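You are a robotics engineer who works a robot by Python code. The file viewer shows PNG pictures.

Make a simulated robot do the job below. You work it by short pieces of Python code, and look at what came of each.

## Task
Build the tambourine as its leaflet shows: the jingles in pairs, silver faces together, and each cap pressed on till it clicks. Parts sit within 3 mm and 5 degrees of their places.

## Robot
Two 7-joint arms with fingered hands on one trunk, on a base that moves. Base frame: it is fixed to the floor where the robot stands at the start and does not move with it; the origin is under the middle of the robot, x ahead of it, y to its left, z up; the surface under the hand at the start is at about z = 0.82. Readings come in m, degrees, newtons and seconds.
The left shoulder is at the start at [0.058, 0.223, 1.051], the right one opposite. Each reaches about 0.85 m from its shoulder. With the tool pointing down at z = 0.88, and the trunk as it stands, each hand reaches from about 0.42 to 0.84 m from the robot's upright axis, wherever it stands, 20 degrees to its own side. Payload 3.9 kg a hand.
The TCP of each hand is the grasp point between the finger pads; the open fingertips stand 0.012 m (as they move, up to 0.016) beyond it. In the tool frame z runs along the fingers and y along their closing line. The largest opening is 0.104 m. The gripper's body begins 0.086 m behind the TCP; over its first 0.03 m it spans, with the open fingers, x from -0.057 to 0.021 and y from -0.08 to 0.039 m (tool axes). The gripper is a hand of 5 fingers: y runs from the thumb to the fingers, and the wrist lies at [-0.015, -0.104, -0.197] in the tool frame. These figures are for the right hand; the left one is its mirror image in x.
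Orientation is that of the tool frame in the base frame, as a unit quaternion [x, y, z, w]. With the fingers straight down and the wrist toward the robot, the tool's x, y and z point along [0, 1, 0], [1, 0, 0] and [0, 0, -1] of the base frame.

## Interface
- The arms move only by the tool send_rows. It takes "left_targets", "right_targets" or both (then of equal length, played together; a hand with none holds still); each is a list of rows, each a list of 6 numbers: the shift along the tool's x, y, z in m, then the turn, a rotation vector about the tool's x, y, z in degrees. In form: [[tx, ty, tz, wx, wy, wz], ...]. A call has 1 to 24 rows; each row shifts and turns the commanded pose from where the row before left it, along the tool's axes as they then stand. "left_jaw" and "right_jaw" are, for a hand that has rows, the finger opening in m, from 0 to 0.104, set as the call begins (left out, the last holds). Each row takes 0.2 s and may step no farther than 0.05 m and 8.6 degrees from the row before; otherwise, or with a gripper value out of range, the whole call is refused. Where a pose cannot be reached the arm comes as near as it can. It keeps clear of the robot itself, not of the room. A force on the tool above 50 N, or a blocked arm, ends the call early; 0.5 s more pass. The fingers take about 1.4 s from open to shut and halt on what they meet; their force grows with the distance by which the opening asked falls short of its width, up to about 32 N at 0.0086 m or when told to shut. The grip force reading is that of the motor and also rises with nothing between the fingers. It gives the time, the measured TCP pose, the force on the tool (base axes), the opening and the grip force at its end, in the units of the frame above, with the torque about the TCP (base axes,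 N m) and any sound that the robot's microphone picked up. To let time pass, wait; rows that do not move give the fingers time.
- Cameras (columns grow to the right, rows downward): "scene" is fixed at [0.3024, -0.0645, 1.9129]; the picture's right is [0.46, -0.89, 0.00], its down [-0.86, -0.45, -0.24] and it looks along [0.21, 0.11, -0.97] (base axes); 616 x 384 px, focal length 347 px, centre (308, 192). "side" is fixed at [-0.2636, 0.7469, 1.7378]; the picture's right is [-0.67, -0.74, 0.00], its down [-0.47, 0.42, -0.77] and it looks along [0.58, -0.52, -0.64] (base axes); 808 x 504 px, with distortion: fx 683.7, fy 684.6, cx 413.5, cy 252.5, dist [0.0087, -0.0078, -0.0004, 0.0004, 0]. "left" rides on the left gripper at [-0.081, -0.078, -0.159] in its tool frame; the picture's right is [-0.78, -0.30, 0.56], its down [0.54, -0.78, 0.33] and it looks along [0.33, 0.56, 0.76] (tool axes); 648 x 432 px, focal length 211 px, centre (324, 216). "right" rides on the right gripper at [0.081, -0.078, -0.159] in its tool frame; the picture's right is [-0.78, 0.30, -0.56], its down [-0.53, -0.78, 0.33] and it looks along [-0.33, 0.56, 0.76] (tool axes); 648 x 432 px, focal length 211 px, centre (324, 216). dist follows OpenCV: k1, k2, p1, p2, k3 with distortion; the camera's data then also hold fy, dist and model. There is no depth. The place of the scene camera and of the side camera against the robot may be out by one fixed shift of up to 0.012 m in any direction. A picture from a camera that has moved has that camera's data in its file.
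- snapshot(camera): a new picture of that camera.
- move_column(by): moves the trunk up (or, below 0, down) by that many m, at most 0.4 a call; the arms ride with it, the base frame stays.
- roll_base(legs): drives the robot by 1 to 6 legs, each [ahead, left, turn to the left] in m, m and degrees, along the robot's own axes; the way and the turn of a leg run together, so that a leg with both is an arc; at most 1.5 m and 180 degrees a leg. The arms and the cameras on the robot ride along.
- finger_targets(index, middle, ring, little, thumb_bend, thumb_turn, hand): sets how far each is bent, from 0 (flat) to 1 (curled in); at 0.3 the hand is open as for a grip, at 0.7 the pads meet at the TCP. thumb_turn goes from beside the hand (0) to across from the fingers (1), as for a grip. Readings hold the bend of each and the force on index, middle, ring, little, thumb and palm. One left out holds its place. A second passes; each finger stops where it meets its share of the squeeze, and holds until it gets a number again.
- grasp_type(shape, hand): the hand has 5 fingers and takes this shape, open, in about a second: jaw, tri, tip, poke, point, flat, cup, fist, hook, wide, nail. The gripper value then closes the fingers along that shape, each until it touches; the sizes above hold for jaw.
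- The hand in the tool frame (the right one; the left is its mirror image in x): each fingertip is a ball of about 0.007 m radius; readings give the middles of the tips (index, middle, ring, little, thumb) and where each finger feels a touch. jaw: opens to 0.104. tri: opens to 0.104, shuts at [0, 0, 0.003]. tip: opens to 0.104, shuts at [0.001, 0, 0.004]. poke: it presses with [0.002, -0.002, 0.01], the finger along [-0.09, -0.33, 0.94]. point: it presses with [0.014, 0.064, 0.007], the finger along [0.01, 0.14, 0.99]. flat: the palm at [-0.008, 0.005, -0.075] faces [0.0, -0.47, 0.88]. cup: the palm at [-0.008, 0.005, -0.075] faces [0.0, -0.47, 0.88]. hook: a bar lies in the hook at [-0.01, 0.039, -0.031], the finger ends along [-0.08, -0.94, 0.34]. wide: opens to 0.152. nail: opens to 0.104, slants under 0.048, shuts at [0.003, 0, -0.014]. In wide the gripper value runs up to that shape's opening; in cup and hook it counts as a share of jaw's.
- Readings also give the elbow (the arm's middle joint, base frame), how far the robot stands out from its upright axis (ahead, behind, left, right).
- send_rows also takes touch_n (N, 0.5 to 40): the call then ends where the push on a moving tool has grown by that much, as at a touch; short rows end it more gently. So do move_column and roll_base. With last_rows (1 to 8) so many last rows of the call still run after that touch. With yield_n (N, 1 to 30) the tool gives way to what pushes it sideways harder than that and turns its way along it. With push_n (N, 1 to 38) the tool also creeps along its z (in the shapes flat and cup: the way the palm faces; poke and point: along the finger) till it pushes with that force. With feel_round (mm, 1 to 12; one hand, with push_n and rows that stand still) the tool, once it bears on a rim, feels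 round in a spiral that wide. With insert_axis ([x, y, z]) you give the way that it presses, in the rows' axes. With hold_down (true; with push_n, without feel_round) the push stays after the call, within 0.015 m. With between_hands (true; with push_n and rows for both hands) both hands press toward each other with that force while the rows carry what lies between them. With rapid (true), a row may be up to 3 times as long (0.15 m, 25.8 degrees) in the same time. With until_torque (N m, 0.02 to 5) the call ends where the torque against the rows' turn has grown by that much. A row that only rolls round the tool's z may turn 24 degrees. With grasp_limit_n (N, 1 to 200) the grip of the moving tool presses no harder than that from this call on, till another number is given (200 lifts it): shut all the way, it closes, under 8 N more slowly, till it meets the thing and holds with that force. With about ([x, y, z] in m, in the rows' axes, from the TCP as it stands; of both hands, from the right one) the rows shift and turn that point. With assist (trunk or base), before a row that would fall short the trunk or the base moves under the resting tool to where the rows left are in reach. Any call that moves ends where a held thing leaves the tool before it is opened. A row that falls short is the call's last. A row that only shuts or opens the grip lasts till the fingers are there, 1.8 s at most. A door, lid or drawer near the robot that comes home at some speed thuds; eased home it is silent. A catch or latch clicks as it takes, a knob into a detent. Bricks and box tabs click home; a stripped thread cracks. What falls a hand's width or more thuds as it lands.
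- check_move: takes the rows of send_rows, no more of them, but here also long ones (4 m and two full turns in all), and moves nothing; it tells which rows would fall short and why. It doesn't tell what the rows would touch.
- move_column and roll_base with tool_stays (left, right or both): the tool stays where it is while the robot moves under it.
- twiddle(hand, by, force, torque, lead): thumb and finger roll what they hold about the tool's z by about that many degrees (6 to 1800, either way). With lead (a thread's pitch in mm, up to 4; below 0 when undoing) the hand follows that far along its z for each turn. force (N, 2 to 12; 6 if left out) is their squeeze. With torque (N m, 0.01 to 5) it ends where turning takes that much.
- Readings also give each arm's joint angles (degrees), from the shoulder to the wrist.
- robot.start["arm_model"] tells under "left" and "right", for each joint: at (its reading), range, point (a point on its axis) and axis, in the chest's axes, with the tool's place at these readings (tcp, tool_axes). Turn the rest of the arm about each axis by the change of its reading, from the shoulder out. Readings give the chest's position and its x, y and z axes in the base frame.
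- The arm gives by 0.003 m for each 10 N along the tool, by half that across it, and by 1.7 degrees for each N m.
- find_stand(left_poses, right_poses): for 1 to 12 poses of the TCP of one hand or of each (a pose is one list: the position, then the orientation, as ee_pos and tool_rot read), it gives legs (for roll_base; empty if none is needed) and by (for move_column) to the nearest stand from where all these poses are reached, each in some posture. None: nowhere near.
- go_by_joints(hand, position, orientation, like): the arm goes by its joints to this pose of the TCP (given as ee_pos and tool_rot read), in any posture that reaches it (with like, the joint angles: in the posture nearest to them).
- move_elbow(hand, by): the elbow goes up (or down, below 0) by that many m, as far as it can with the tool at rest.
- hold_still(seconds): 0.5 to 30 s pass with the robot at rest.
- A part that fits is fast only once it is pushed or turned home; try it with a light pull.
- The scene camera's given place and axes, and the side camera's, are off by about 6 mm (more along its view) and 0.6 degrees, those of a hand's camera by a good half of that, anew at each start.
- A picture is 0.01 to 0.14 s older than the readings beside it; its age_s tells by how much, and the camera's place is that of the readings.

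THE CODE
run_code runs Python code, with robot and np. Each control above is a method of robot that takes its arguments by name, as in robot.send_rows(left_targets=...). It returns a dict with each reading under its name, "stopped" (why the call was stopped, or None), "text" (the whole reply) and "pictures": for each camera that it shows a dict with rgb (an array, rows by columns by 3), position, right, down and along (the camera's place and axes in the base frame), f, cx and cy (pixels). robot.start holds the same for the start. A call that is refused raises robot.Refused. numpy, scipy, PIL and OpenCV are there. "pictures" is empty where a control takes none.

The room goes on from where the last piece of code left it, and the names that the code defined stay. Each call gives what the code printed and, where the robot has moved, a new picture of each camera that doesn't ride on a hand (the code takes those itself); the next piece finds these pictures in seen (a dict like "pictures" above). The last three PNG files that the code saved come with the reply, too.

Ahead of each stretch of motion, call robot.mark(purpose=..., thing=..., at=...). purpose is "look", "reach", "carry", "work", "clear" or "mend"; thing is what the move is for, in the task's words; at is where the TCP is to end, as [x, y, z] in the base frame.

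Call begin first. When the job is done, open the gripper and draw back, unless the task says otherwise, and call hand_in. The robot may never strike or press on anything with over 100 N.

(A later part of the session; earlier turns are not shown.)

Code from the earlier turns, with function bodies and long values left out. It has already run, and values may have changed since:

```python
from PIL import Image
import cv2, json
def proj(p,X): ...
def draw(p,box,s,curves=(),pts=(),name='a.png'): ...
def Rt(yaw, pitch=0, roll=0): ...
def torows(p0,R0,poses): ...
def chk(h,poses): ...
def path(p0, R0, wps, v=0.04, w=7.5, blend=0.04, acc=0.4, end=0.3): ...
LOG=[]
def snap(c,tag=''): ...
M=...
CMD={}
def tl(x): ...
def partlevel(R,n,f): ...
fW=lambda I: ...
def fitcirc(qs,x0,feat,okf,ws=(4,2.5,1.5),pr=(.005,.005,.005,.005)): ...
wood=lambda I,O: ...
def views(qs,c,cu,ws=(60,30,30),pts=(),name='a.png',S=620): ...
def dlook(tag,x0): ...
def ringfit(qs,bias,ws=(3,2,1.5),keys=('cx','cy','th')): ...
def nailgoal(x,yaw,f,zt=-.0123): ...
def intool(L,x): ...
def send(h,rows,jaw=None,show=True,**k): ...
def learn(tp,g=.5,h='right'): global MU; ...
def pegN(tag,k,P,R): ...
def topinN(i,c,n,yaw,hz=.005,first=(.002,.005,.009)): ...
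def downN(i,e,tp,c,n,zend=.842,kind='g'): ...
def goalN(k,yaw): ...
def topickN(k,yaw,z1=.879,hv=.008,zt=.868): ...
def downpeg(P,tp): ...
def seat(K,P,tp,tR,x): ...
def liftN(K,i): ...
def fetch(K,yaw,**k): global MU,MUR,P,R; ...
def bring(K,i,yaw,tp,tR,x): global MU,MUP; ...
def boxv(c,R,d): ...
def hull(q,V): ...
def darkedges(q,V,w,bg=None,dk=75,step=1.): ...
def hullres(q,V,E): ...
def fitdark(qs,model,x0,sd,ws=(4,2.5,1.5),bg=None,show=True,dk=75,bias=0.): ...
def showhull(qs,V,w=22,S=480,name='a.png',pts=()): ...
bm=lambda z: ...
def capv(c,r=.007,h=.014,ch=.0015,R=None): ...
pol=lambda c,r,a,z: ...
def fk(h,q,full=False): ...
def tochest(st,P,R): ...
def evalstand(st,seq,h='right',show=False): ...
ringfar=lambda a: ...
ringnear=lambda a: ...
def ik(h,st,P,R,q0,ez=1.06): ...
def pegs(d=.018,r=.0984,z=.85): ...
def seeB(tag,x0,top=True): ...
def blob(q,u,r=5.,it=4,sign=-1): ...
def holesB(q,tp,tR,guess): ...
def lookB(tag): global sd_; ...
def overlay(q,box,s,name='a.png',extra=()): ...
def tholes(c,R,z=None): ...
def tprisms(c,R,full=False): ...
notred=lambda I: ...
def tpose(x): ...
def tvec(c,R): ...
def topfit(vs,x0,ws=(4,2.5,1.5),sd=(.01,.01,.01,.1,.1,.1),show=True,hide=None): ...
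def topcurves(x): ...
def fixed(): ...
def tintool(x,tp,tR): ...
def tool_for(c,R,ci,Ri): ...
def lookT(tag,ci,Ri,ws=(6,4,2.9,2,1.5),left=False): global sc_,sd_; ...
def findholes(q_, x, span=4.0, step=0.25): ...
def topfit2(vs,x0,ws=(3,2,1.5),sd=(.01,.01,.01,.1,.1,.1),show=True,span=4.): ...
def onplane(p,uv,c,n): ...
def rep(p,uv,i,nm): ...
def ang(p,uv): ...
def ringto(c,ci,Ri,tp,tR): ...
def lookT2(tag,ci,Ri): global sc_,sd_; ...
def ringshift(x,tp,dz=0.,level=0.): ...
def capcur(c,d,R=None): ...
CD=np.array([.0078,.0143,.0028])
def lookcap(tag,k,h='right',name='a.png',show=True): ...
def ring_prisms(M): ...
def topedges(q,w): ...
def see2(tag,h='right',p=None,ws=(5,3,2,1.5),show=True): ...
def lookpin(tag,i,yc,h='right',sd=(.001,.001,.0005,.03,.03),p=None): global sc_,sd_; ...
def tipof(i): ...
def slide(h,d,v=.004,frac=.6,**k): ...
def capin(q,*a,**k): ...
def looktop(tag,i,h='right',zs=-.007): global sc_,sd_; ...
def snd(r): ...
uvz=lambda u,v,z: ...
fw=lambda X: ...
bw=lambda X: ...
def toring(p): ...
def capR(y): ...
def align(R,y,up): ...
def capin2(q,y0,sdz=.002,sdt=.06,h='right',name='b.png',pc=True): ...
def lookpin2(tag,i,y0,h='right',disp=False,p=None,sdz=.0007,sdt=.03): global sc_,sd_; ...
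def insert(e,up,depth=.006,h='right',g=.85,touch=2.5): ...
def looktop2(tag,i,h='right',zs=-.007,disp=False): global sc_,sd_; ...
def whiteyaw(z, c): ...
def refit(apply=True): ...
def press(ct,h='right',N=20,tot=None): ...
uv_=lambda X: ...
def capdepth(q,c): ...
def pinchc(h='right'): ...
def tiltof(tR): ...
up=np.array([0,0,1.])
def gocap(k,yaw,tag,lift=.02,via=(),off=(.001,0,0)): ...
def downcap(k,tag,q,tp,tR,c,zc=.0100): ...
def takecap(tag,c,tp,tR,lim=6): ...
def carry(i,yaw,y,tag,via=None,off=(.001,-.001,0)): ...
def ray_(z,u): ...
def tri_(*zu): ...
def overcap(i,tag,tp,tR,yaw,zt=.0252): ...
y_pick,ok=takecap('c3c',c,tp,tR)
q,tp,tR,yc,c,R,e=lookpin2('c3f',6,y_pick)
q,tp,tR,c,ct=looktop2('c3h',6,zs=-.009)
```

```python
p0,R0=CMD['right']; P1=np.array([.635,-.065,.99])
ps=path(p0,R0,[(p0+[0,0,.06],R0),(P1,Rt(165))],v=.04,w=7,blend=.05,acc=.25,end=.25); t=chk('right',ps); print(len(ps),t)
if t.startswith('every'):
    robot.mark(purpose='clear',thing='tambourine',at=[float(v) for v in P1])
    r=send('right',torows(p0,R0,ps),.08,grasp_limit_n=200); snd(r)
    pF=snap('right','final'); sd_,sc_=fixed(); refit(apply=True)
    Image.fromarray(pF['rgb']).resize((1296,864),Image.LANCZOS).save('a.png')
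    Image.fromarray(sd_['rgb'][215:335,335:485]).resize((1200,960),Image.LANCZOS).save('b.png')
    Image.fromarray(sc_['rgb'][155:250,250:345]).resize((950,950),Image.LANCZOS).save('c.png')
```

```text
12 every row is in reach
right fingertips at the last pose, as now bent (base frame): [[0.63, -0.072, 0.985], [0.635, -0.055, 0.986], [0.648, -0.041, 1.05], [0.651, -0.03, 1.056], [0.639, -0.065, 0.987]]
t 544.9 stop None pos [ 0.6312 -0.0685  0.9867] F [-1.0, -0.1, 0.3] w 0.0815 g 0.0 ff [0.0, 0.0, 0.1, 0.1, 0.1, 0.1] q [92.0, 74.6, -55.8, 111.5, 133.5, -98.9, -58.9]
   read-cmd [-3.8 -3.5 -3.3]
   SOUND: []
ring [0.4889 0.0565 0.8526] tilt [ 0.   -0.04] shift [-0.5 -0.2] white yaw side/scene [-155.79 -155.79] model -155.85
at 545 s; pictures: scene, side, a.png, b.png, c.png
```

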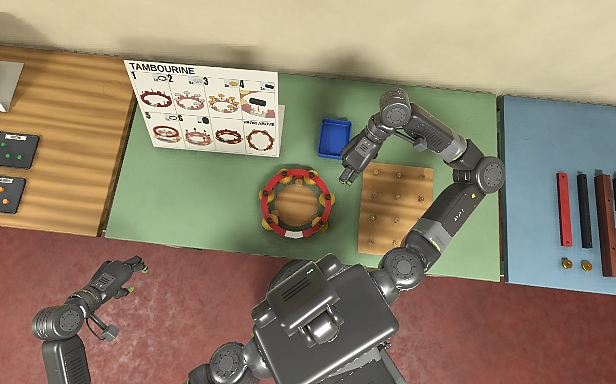

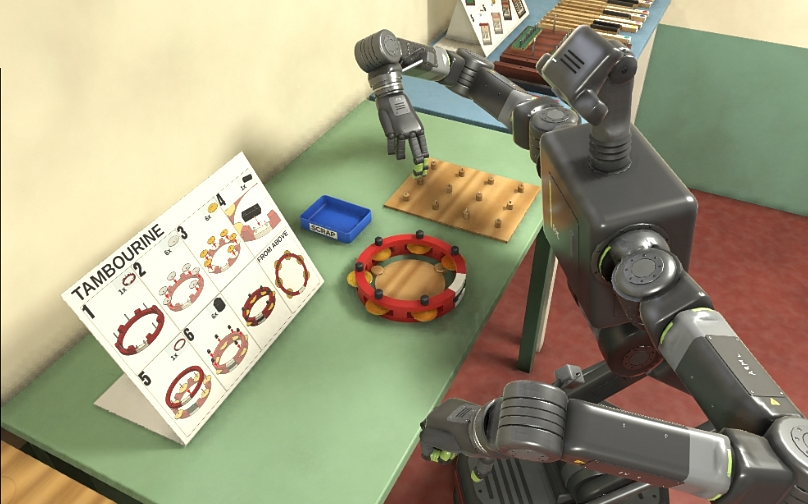

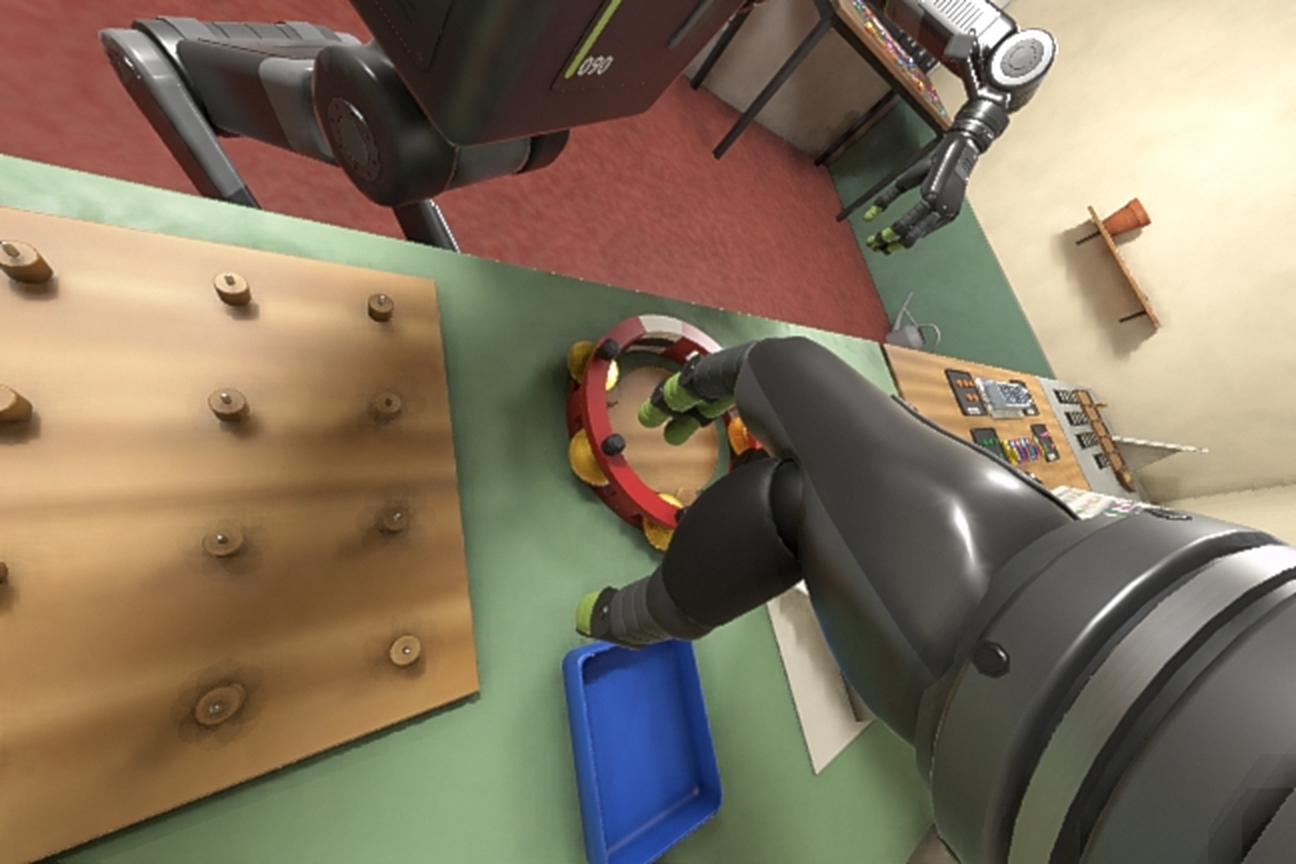

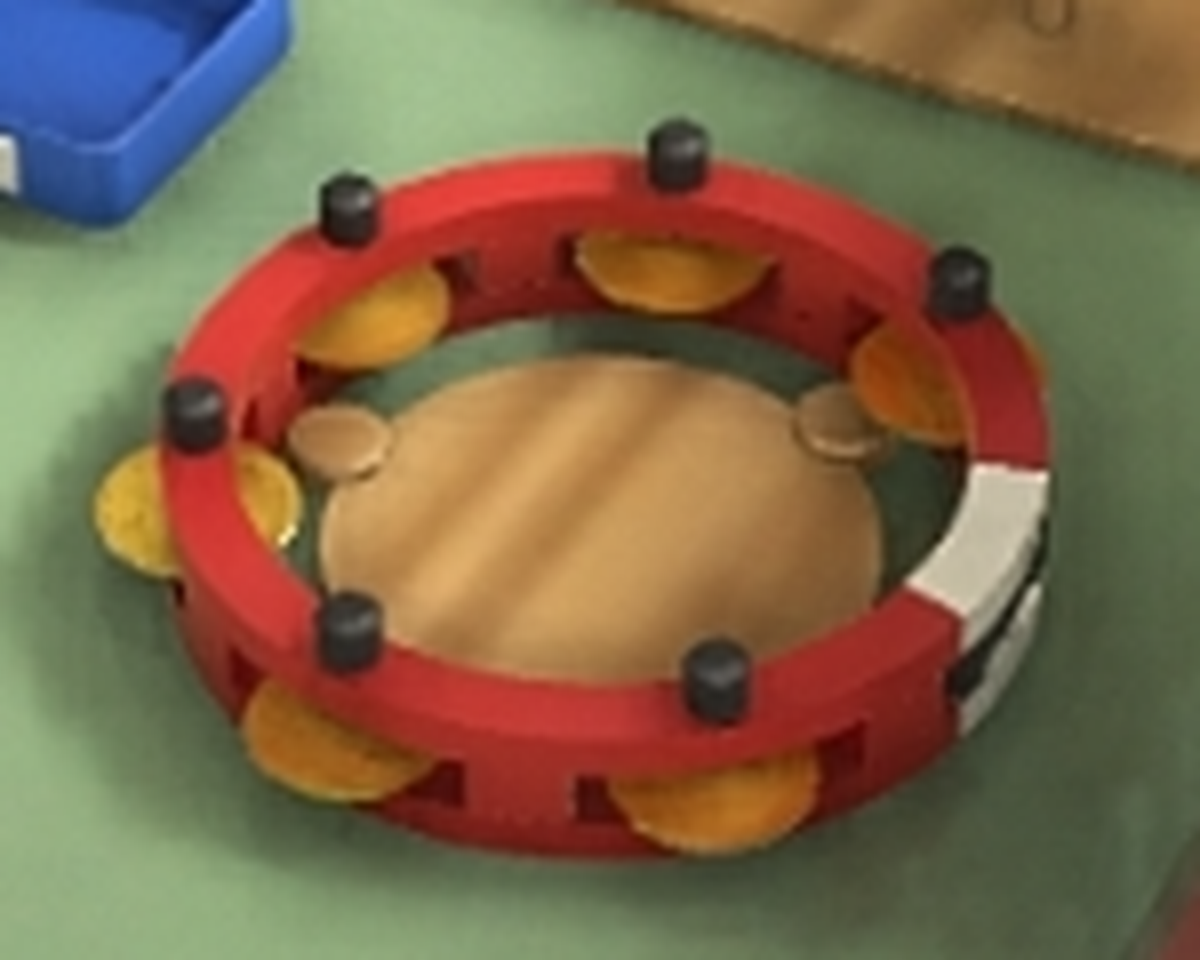

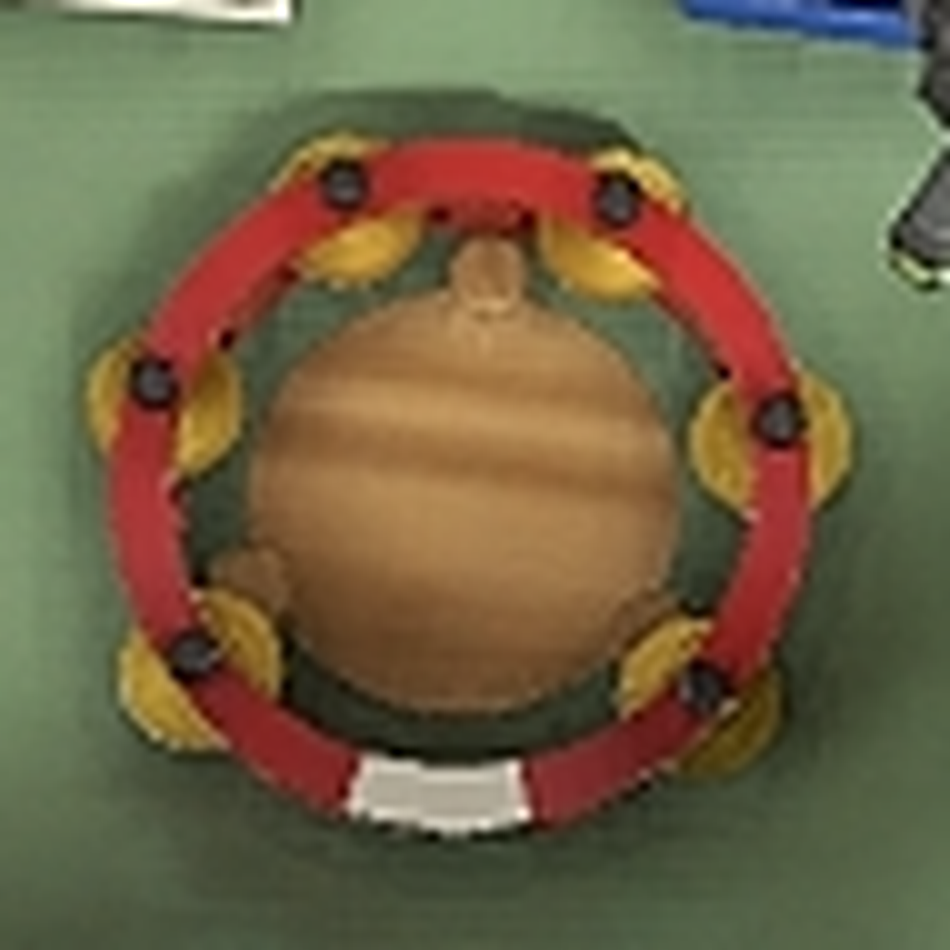

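```python
for i in range(1,7):
    zz=[]
    for z in (sd_,sc_):
        z=dict(z); z['rgb']=np.repeat(z['rgb'].max(2)[...,None],3,2); zz.append(z)
    X=tipof(i); y=fitdark(zz,lambda y:capv(X+y,*CD),[0,0,-.008],[.0005,.0005,.005],ws=(3,2,1.5),dk=90,show=False)
    print(i,'cap-tip',np.round(y*1000,1),'gap',round((X[2]+y[2]-M['uz']-.0113)*1000,1))
a=robot.start['pictures']['scene']['rgb']; b=sc_['rgb']
Image.fromarray(np.vstack([a[50:290,100:510],b[50:290,100:510]])).resize((1230,1440),Image.LANCZOS).save('a.png')
src=np.float32([(62,295),(243,153),(325,285),(186,444)]); dst=np.float32([(0,0),(1600,0),(1600,1100),(0,1100)])
Image.fromarray(cv2.warpPerspective(sd_['rgb'],cv2.getPerspectiveTransform(src,dst),(1600,1100),flags=cv2.INTER_CUBIC)).save('b.png')
```

```text
1 cap-tip [ 0.  -0.4 -8.8] gap 0.2
2 cap-tip [-0.3 -0.2 -8.1] gap 1.0
3 cap-tip [-0.3 -0.3 -8.1] gap 0.9
4 cap-tip [ 0.1 -0.6 -8.5] gap 0.6
5 cap-tip [ 0.  -0.2 -8.1] gap 1.0
6 cap-tip [ 0.  -0.3 -8.4] gap 0.6
at 545 s; pictures: a.png, b.png
```

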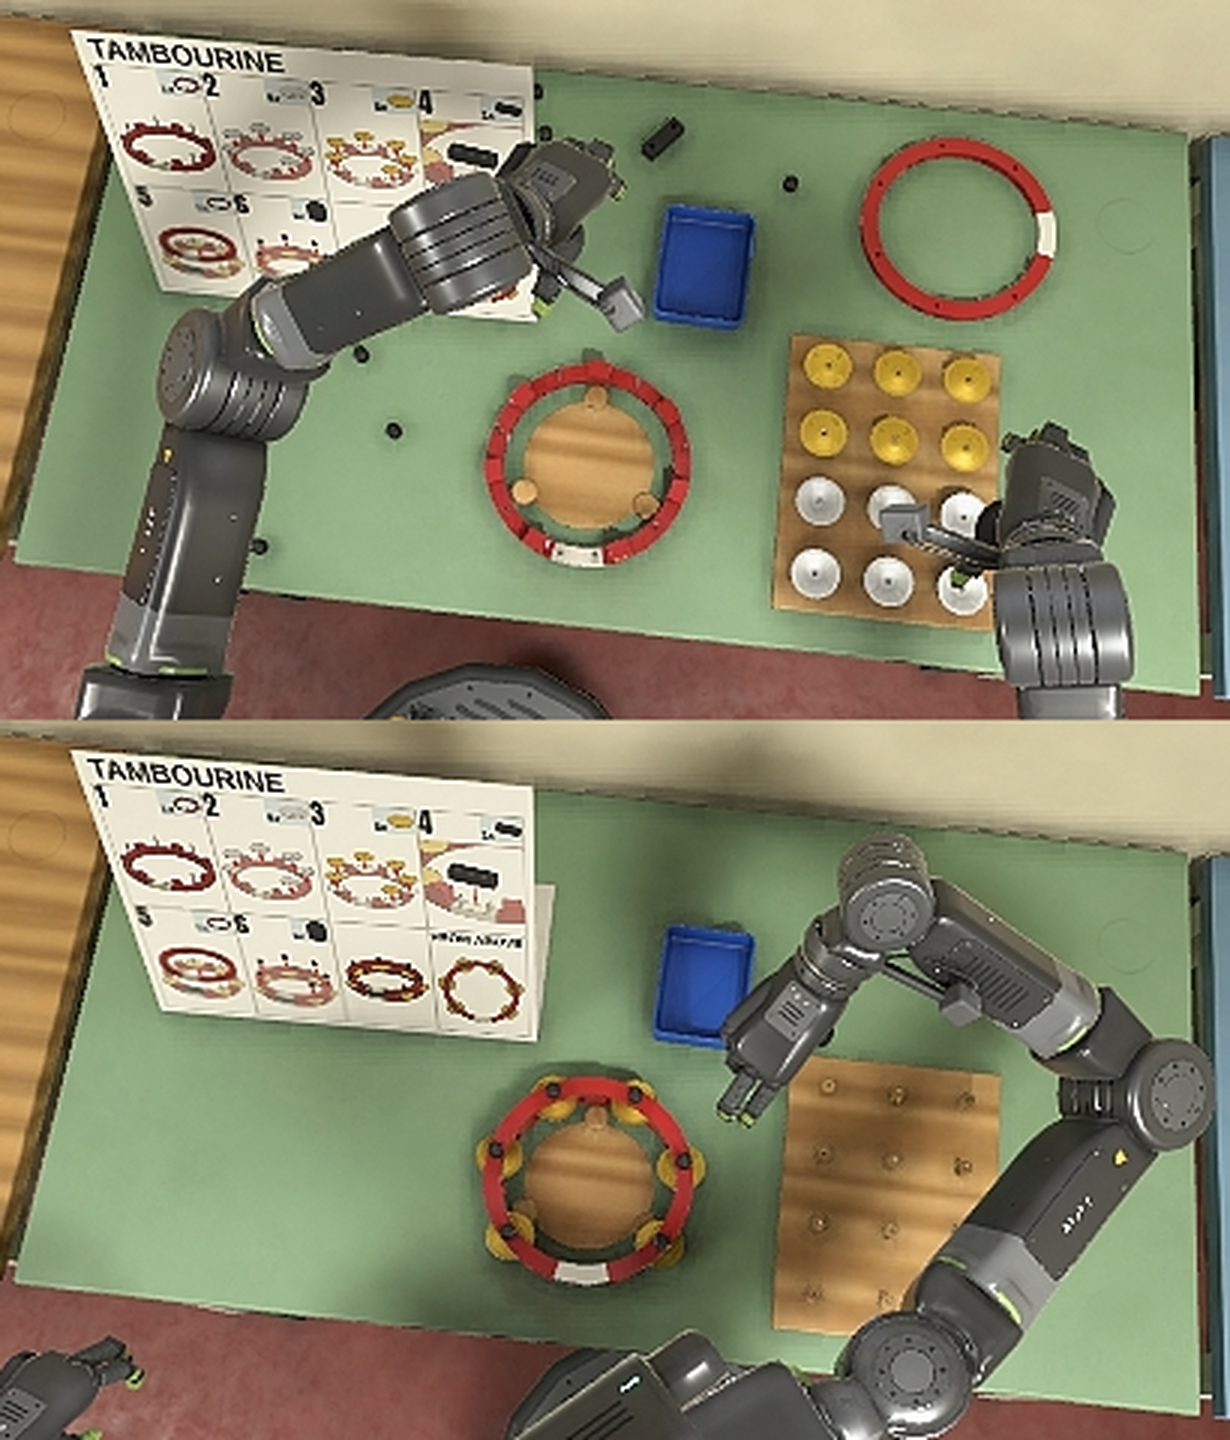

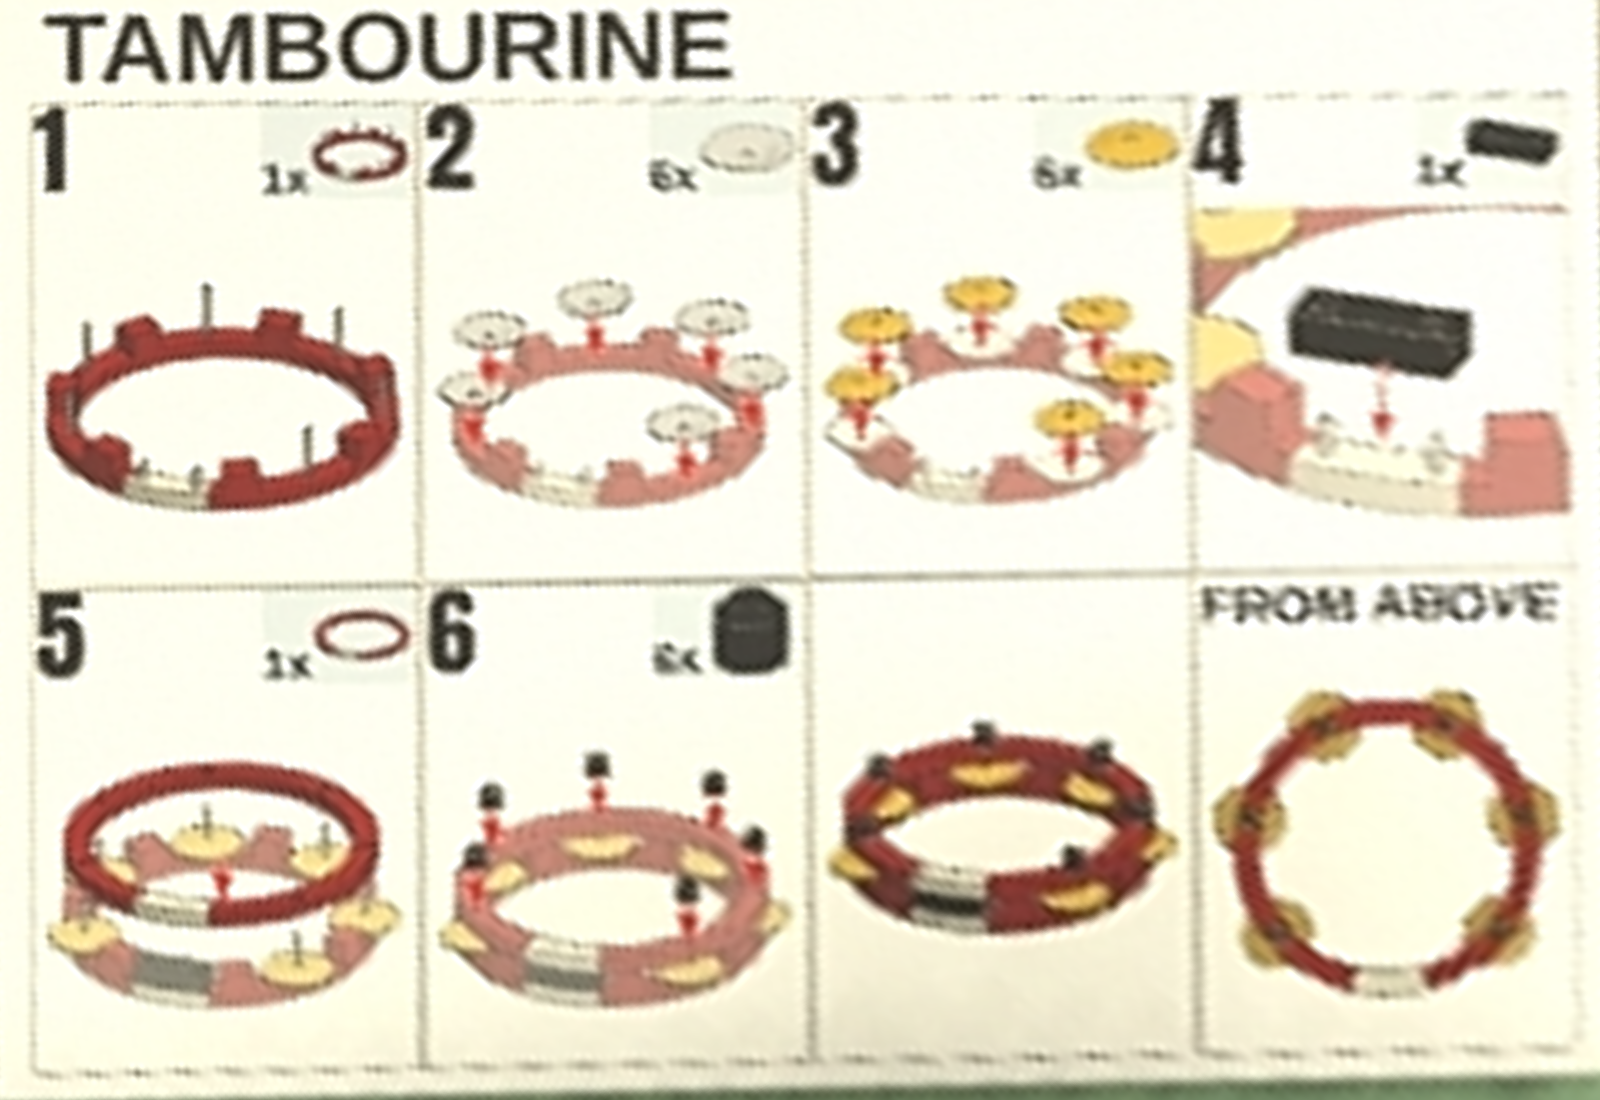

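```python
print(LOG[-1].keys()); ims=[]
Mk=dict(M); M['cx']=M['ux']=.4894; M['cy']=M['uy']=.0566
for L in LOG:
    tag=L.get('tag') or L.get('name')
    if tag not in ('c1g','c2e','c2l','c3d','c3h'): continue
    q=L['q']; z=dict(q); z['rgb']=np.repeat(q['rgb'].max(2)[...,None],3,2)
    for i in (1,2,3,4,5):
        X=tipof(i); u=proj(q,X)[0]
        if not(20<u[0]<628 and 20<u[1]<412): continue
        try: y=fitdark([z],lambda y:capv(X+y,*CD),[0,0,-.0085],[.0003,.0003,.005],ws=(3,2,1.5),dk=70,show=False)
        except Exception as ex: continue
        u=u.astype(int); im=cv2.resize(draw(q,(u[0]-20,u[1]-20,u[0]+20,u[1]+20),7,capcur(X+y,CD),name=None),(280,280)); im=np.ascontiguousarray(im)
        cv2.putText(im,f"{tag} p{i} {(X[2]+y[2]-M['uz']-.0113)*1000:.1f}",(5,22),0,.7,(255,255,0),2); ims.append(im)
M.update(Mk)
while len(ims)%5: ims.append(ims[0]*0)
Image.fromarray(np.vstack([np.hstack(ims[k:k+5]) for k in range(0,len(ims),5)])).save('a.png')
```

```text
dict_keys(['c', 'p', 'tag', 'pose', 'tips', 't'])
Traceback (most recent call last):
  File "code314", line 6, in <module>
    q=L['q']; z=dict(q); z['rgb']=np.repeat(q['rgb'].max(2)[...,None],3,2)
      ~^^^^^
KeyError: 'q'
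at 545 s; pictures: none, as the robot has not moved
```

```python
ims=[]; Ls=[L for L in LOG if L['tag'] in ('c1g','c2e','c2l','c3d','c3h')]
for L in Ls:
    tag=L['tag']; q,_,_=see2(tag+'x','right',L['p']); z=dict(q); z['rgb']=np.repeat(q['rgb'].max(2)[...,None],3,2)
    for i in (1,2,3,4,5):
        X=tipof(i); u=proj(q,X)[0]
        if not(20<u[0]<628 and 20<u[1]<412): continue
        try: y=fitdark([z],lambda y:capv(X+y,*CD),[0,0,-.0085],[.0003,.0003,.005],ws=(3,2,1.5),dk=70,show=False)
        except Exception as ex: continue
        u=u.astype(int); im=cv2.resize(draw(q,(u[0]-20,u[1]-20,u[0]+20,u[1]+20),7,capcur(X+y,CD),name=None),(280,280)); im=np.ascontiguousarray(im)
        cv2.putText(im,f"{tag} p{i} {(X[2]+y[2]-M['uz']-.0113)*1000:.1f}",(5,22),0,.7,(255,255,0),2); ims.append(im)
M.update(Mk)
while len(ims)%5: ims.append(ims[0]*0)
Image.fromarray(np.vstack([np.hstack(ims[k:k+5]) for k in range(0,len(ims),5)])).save('a.png')
```

```text
see2 176 68 rms 0.18 shift [-0.1 -0.   0.2] turn [-0.01  0.04 -0.04]
see2 173 51 rms 0.21 shift [-0.5 -0.3 -0.2] turn [ 0.09  0.18 -0.06]
see2 150 49 rms 0.2 shift [-1.  -0.1 -1.2] turn [ 0.04  0.09 -0.09]
see2 183 52 rms 0.18 shift [-0.2  0.6 -0.1] turn [0.06 0.   0.02]
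see2 172 58 rms 0.2 shift [-0.4 -0.8  0.6] turn [-0.02 -0.01 -0.03]
at 545 s; pictures: a.png
```

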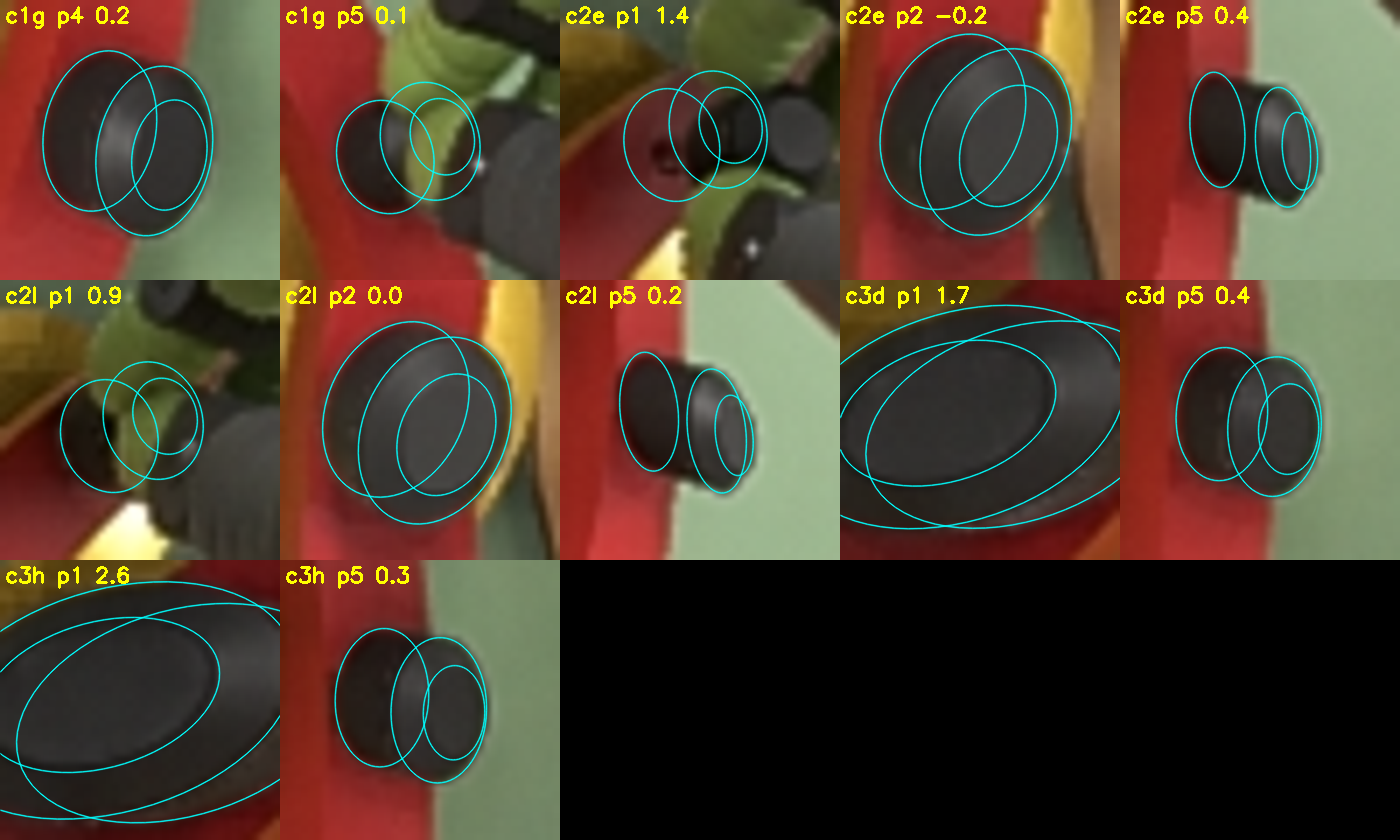

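```python
q,_,_=see2('finalx','right',pF); z=dict(q); z['rgb']=np.repeat(q['rgb'].max(2)[...,None],3,2); ims=[]
for i in (1,2):
    X=tipof(i); y=fitdark([z],lambda y:capv(X+y,*CD),[0,0,-.0085],[.0003,.0003,.005],ws=(3,2,1.5),dk=70,show=False); print(i,np.round(y*1000,1),'gap',round((X[2]+y[2]-M['uz']-.0113)*1000,1))
    u=proj(q,X)[0].astype(int); ims.append(cv2.resize(draw(q,(u[0]-12,u[1]-12,u[0]+12,u[1]+12),12,capcur(X+[0,0,-.009],CD),name=None),(280,280)))
ims+= [ims[0]*0]*4; row2=[]
for i in range(1,7):
    X=tipof(i); u=proj(sd_,X)[0].astype(int); row2.append(cv2.resize(draw(sd_,(u[0]-10,u[1]-10,u[0]+10,u[1]+10),14,capcur(X+[0,0,-.009],CD),name=None),(280,280)))
Image.fromarray(np.vstack([np.hstack(ims),np.hstack(row2)])).save('a.png')
```

```text
see2 194 26 rms 0.22 shift [-1.1 -0.6  0.6] turn [ 0.02  0.03 -0.19]
1 [-0.  -0.  -8.2] gap 0.8
2 [-0.3 -0.2 -6.9] gap 2.2
at 545 s; pictures: a.png
```

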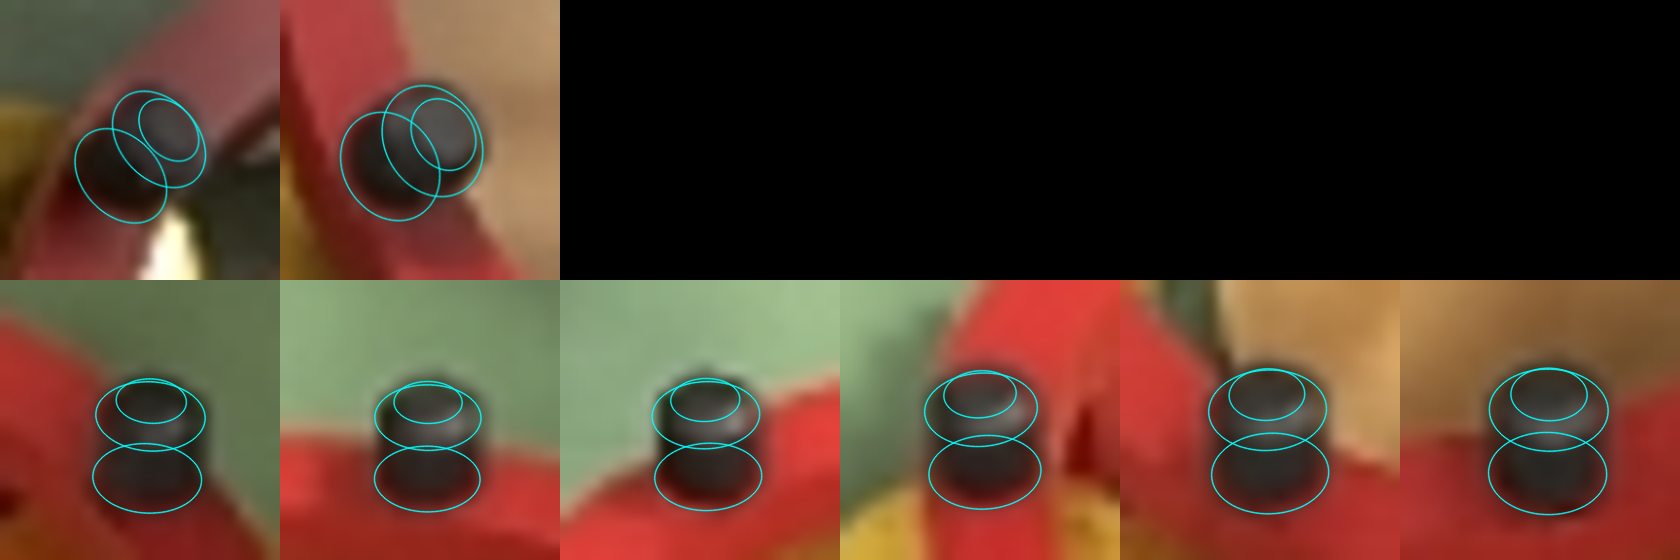

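Request:
hand_in()

```text
Handed in.
```

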